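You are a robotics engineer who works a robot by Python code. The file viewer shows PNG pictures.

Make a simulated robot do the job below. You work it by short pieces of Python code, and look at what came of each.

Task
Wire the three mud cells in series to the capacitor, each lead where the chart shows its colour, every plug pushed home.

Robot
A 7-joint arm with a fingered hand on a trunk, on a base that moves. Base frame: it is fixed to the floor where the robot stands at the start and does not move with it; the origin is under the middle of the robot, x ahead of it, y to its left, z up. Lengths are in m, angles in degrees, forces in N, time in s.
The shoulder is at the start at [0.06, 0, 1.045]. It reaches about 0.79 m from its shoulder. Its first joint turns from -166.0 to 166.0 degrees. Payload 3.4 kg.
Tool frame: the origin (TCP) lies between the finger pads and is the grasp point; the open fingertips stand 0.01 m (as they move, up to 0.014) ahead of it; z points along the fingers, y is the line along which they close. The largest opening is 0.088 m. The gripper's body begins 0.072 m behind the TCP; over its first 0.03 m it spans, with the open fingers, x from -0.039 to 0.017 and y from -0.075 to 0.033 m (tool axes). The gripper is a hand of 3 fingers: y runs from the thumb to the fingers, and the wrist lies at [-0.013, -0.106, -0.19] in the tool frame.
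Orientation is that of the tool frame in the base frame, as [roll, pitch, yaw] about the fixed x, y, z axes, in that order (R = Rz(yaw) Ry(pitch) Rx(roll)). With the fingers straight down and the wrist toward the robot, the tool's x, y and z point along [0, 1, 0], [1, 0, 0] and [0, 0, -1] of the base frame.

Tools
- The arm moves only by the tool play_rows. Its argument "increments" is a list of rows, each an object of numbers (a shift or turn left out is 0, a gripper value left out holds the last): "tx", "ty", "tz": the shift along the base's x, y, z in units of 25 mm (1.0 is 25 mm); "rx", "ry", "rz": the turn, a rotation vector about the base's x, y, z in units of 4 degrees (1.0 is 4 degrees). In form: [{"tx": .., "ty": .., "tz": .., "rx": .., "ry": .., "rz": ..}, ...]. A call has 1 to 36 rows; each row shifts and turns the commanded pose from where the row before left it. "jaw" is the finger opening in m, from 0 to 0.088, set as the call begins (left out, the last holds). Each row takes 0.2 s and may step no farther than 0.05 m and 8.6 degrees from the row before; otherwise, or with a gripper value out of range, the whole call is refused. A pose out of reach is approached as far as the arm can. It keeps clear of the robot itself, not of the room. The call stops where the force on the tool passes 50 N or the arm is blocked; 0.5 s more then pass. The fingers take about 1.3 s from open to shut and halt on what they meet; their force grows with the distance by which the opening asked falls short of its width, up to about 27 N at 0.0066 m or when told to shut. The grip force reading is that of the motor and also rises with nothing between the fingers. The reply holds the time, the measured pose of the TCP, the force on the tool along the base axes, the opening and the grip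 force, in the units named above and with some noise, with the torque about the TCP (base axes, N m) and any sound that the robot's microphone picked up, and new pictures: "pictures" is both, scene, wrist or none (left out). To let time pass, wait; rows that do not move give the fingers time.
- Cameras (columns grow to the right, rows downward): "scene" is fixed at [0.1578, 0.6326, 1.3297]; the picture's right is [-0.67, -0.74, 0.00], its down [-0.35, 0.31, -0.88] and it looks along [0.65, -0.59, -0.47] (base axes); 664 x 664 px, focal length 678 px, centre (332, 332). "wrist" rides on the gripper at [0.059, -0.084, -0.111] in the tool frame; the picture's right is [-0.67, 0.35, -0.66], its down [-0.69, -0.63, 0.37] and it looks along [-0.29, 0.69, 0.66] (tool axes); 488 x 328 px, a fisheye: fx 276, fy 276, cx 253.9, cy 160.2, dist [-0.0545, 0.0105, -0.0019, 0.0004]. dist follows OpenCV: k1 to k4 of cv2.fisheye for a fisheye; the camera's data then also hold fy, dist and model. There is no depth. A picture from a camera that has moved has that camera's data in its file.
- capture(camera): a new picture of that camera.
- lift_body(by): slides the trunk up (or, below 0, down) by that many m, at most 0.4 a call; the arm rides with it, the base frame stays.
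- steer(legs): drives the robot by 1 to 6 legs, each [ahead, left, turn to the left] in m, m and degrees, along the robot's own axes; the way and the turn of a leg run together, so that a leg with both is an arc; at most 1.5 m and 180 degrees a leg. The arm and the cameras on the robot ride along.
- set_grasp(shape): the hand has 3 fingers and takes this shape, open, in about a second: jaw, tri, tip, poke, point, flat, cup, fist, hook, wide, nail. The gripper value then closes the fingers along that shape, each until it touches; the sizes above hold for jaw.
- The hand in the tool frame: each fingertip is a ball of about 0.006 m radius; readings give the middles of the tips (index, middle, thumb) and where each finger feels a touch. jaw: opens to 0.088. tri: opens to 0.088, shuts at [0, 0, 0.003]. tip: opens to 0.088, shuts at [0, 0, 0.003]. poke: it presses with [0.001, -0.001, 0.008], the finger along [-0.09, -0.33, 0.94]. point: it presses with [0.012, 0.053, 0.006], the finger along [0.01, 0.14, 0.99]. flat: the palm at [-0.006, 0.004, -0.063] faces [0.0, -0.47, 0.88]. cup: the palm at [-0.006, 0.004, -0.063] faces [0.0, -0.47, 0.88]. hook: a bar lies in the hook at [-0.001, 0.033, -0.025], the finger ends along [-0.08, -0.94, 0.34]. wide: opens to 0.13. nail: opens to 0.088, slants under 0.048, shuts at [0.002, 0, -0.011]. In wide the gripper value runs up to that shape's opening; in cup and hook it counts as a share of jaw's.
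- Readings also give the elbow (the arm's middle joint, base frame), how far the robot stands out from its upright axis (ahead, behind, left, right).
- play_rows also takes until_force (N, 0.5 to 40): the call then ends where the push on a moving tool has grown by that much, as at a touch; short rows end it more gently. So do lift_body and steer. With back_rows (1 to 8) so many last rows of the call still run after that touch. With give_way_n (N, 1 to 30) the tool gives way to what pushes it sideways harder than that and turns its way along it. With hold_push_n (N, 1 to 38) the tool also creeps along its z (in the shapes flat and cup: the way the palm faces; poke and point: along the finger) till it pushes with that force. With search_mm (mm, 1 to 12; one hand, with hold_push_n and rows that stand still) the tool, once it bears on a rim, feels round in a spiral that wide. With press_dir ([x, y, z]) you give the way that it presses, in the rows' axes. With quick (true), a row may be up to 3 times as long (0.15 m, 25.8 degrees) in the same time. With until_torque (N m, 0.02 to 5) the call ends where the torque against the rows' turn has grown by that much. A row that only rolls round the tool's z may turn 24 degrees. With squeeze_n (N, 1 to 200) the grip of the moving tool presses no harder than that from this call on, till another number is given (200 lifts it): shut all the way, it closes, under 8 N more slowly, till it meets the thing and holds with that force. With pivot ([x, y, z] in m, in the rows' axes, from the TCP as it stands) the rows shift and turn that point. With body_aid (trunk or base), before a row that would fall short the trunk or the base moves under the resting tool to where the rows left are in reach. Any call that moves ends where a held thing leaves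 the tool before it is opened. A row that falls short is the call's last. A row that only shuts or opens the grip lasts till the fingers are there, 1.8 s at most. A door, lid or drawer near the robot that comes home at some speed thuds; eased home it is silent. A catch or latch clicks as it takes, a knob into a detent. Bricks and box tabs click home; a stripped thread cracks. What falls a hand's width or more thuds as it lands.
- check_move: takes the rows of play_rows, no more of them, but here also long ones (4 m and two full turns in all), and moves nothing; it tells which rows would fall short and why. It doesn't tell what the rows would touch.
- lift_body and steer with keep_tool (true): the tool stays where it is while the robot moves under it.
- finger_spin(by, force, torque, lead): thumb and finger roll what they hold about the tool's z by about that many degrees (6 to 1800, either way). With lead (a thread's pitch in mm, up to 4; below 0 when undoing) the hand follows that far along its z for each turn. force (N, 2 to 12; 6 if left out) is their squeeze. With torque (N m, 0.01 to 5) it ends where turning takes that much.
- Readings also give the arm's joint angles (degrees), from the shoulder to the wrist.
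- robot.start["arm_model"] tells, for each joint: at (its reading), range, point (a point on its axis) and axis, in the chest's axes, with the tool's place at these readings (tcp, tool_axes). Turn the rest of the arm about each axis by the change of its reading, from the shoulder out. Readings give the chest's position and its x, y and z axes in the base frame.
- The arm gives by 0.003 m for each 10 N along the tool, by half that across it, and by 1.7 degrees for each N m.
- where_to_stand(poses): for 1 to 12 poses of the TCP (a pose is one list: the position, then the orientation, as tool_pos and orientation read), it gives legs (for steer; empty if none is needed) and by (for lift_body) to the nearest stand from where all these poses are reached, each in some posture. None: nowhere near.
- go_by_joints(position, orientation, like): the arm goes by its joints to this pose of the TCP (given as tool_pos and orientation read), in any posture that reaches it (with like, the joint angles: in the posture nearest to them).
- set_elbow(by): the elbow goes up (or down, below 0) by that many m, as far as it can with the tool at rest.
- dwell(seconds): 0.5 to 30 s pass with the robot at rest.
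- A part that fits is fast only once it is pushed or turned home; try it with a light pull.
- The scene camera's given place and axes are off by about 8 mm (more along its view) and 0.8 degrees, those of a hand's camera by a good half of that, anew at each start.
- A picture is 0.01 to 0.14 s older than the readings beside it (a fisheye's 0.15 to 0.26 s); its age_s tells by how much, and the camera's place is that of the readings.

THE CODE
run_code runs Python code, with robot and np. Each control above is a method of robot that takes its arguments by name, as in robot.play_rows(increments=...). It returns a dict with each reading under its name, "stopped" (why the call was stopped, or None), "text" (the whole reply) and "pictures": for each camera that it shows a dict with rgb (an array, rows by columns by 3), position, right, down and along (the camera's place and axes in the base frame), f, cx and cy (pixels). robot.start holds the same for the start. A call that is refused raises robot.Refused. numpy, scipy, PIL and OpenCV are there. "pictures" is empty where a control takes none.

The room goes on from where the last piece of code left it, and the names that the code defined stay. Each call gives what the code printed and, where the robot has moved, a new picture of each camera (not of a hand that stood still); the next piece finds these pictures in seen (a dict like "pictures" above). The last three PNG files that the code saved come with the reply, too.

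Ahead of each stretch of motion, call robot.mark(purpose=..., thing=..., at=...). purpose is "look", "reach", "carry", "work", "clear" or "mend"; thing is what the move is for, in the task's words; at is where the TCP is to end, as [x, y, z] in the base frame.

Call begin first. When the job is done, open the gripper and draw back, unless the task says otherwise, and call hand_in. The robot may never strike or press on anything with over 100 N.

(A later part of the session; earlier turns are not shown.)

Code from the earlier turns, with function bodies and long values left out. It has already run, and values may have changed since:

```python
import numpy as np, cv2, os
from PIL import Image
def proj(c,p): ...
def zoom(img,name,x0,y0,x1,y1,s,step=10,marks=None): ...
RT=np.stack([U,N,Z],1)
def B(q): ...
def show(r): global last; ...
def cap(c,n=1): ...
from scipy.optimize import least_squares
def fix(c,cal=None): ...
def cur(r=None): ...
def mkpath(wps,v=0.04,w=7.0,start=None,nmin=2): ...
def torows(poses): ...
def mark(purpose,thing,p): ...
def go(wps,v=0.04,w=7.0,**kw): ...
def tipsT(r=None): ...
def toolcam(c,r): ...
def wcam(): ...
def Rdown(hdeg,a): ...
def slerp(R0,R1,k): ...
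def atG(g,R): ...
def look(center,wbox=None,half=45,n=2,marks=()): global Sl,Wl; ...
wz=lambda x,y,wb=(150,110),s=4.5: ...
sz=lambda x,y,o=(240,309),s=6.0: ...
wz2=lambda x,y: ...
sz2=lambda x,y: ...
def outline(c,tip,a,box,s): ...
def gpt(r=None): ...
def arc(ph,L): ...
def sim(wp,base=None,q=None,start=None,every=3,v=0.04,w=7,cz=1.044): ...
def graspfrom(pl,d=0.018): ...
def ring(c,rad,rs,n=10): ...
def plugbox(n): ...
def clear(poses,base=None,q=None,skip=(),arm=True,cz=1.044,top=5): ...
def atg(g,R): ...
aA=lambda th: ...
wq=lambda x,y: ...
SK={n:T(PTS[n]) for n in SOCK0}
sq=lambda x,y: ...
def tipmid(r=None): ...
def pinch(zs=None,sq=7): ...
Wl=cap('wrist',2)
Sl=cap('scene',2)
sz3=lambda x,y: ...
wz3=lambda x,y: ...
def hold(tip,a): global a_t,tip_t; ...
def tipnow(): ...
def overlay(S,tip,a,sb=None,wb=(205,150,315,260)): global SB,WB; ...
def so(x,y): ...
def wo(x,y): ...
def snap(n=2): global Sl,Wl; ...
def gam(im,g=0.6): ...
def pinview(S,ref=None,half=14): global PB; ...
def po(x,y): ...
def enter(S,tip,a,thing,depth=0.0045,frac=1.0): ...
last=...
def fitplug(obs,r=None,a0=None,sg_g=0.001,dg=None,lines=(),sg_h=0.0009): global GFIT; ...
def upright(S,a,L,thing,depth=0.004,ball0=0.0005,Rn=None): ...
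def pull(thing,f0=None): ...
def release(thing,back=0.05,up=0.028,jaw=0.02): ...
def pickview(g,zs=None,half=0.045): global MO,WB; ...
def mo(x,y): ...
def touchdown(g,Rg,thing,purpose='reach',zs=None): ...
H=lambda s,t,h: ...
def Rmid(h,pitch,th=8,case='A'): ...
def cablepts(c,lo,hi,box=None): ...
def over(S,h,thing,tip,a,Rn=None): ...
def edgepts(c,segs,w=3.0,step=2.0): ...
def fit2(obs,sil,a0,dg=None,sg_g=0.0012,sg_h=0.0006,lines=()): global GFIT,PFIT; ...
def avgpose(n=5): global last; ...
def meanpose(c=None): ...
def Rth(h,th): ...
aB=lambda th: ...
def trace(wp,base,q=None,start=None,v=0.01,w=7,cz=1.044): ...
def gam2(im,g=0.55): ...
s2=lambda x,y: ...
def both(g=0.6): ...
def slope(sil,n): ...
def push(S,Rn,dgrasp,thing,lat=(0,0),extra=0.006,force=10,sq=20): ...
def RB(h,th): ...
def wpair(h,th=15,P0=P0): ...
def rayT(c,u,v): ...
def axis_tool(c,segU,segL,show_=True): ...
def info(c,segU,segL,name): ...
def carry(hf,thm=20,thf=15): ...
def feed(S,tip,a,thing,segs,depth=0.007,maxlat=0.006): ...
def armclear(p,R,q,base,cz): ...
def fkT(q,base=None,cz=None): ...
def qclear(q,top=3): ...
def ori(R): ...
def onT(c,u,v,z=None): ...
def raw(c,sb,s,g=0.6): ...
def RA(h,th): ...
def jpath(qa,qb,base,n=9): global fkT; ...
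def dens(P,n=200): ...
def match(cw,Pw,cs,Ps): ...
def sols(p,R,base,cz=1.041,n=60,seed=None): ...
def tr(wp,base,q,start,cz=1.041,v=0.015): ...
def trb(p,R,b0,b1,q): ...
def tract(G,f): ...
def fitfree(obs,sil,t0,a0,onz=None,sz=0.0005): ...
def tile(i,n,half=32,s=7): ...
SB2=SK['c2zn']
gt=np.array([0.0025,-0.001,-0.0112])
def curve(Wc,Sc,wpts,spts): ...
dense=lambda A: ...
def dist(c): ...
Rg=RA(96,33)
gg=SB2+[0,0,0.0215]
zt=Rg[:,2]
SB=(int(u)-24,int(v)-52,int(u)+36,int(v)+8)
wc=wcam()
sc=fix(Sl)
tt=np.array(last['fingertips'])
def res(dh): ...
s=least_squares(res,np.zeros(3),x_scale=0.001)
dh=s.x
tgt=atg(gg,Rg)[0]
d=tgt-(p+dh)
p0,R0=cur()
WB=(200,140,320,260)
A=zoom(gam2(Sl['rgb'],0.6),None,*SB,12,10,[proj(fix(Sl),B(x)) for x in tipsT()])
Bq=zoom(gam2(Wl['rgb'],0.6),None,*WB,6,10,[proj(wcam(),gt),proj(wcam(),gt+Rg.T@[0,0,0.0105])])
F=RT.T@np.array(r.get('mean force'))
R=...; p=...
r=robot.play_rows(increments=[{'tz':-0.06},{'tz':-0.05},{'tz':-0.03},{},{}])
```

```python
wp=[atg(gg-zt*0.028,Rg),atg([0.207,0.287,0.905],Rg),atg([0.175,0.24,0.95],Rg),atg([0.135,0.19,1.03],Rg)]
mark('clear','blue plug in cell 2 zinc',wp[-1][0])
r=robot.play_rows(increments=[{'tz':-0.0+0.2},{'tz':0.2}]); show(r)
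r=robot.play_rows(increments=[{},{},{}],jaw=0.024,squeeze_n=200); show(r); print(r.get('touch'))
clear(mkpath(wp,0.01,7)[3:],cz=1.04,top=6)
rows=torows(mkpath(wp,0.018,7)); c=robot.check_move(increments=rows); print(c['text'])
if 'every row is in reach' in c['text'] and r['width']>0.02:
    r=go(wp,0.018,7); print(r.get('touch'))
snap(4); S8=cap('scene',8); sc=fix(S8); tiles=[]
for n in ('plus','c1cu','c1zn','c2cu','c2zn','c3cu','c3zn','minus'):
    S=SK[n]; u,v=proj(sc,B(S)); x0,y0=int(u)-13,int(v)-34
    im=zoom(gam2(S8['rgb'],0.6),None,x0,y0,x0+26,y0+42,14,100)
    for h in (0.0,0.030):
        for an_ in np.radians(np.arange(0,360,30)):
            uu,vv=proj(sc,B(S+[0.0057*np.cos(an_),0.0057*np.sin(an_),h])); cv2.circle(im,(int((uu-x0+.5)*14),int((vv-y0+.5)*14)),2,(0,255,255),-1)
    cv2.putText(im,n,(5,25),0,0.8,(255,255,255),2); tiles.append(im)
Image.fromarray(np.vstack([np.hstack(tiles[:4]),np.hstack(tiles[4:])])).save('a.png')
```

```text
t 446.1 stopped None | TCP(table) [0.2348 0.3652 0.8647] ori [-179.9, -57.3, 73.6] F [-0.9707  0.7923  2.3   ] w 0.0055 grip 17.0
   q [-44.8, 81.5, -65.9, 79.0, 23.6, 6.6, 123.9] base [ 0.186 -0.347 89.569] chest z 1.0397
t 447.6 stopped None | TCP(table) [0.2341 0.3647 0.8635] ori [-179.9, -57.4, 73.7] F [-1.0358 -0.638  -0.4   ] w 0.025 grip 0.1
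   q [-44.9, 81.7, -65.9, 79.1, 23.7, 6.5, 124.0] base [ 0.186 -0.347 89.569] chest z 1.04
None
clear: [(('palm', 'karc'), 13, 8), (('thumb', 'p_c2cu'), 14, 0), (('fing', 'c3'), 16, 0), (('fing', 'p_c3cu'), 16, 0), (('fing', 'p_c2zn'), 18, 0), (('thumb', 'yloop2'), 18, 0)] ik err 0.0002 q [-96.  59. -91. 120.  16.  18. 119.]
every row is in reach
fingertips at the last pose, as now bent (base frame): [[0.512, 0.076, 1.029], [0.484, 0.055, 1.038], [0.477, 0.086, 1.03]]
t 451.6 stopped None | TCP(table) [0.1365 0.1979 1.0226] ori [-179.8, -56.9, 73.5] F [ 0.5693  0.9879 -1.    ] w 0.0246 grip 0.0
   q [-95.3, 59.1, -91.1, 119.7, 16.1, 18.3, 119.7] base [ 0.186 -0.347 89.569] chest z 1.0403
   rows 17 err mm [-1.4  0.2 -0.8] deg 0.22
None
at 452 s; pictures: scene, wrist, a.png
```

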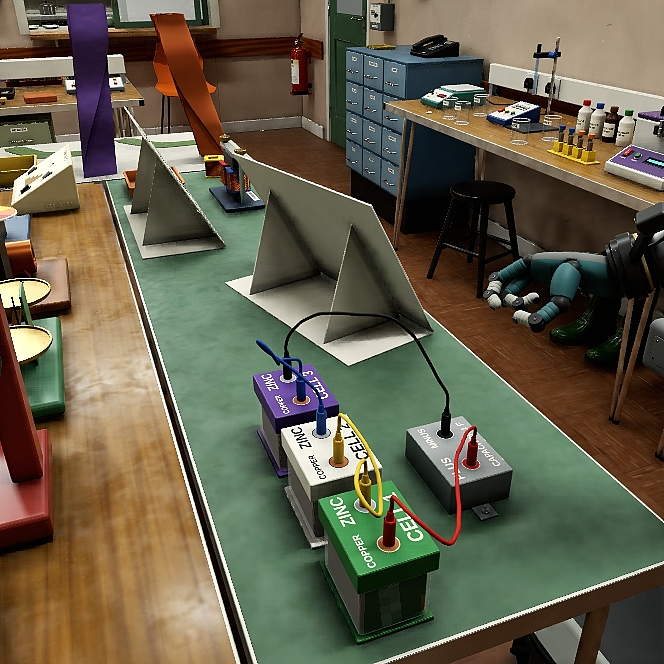

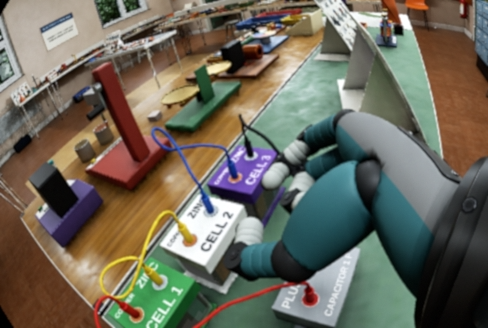

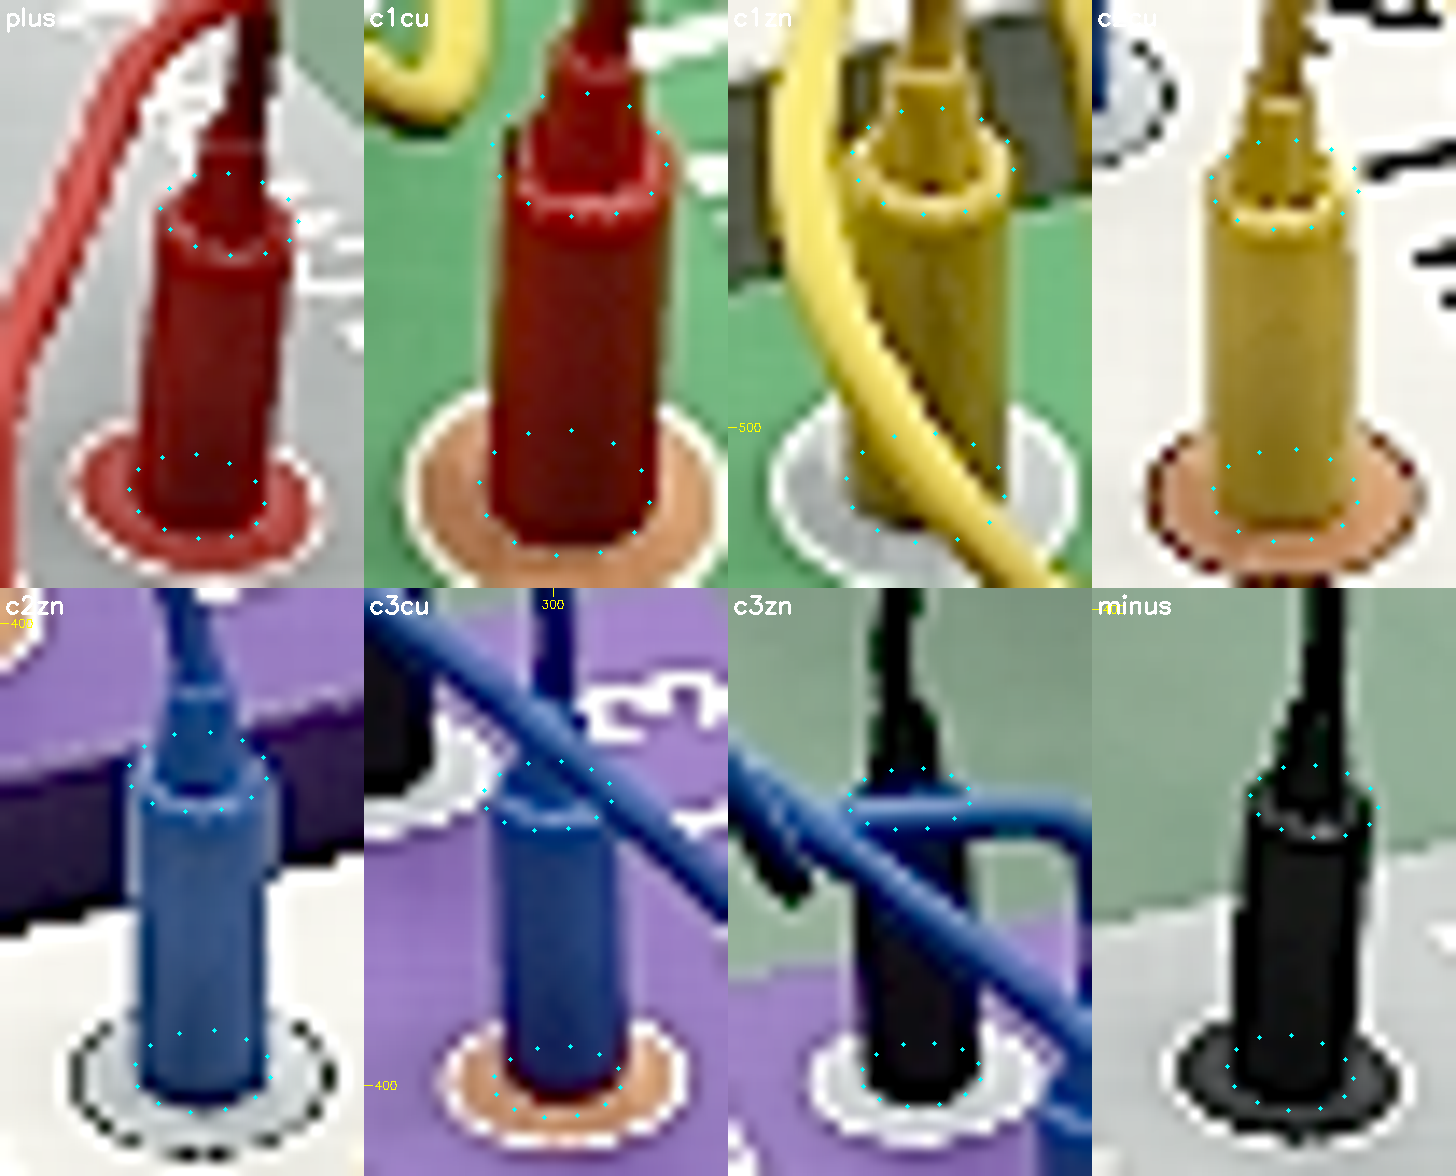

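Request:
hand_in()

```text
Handed in.
```

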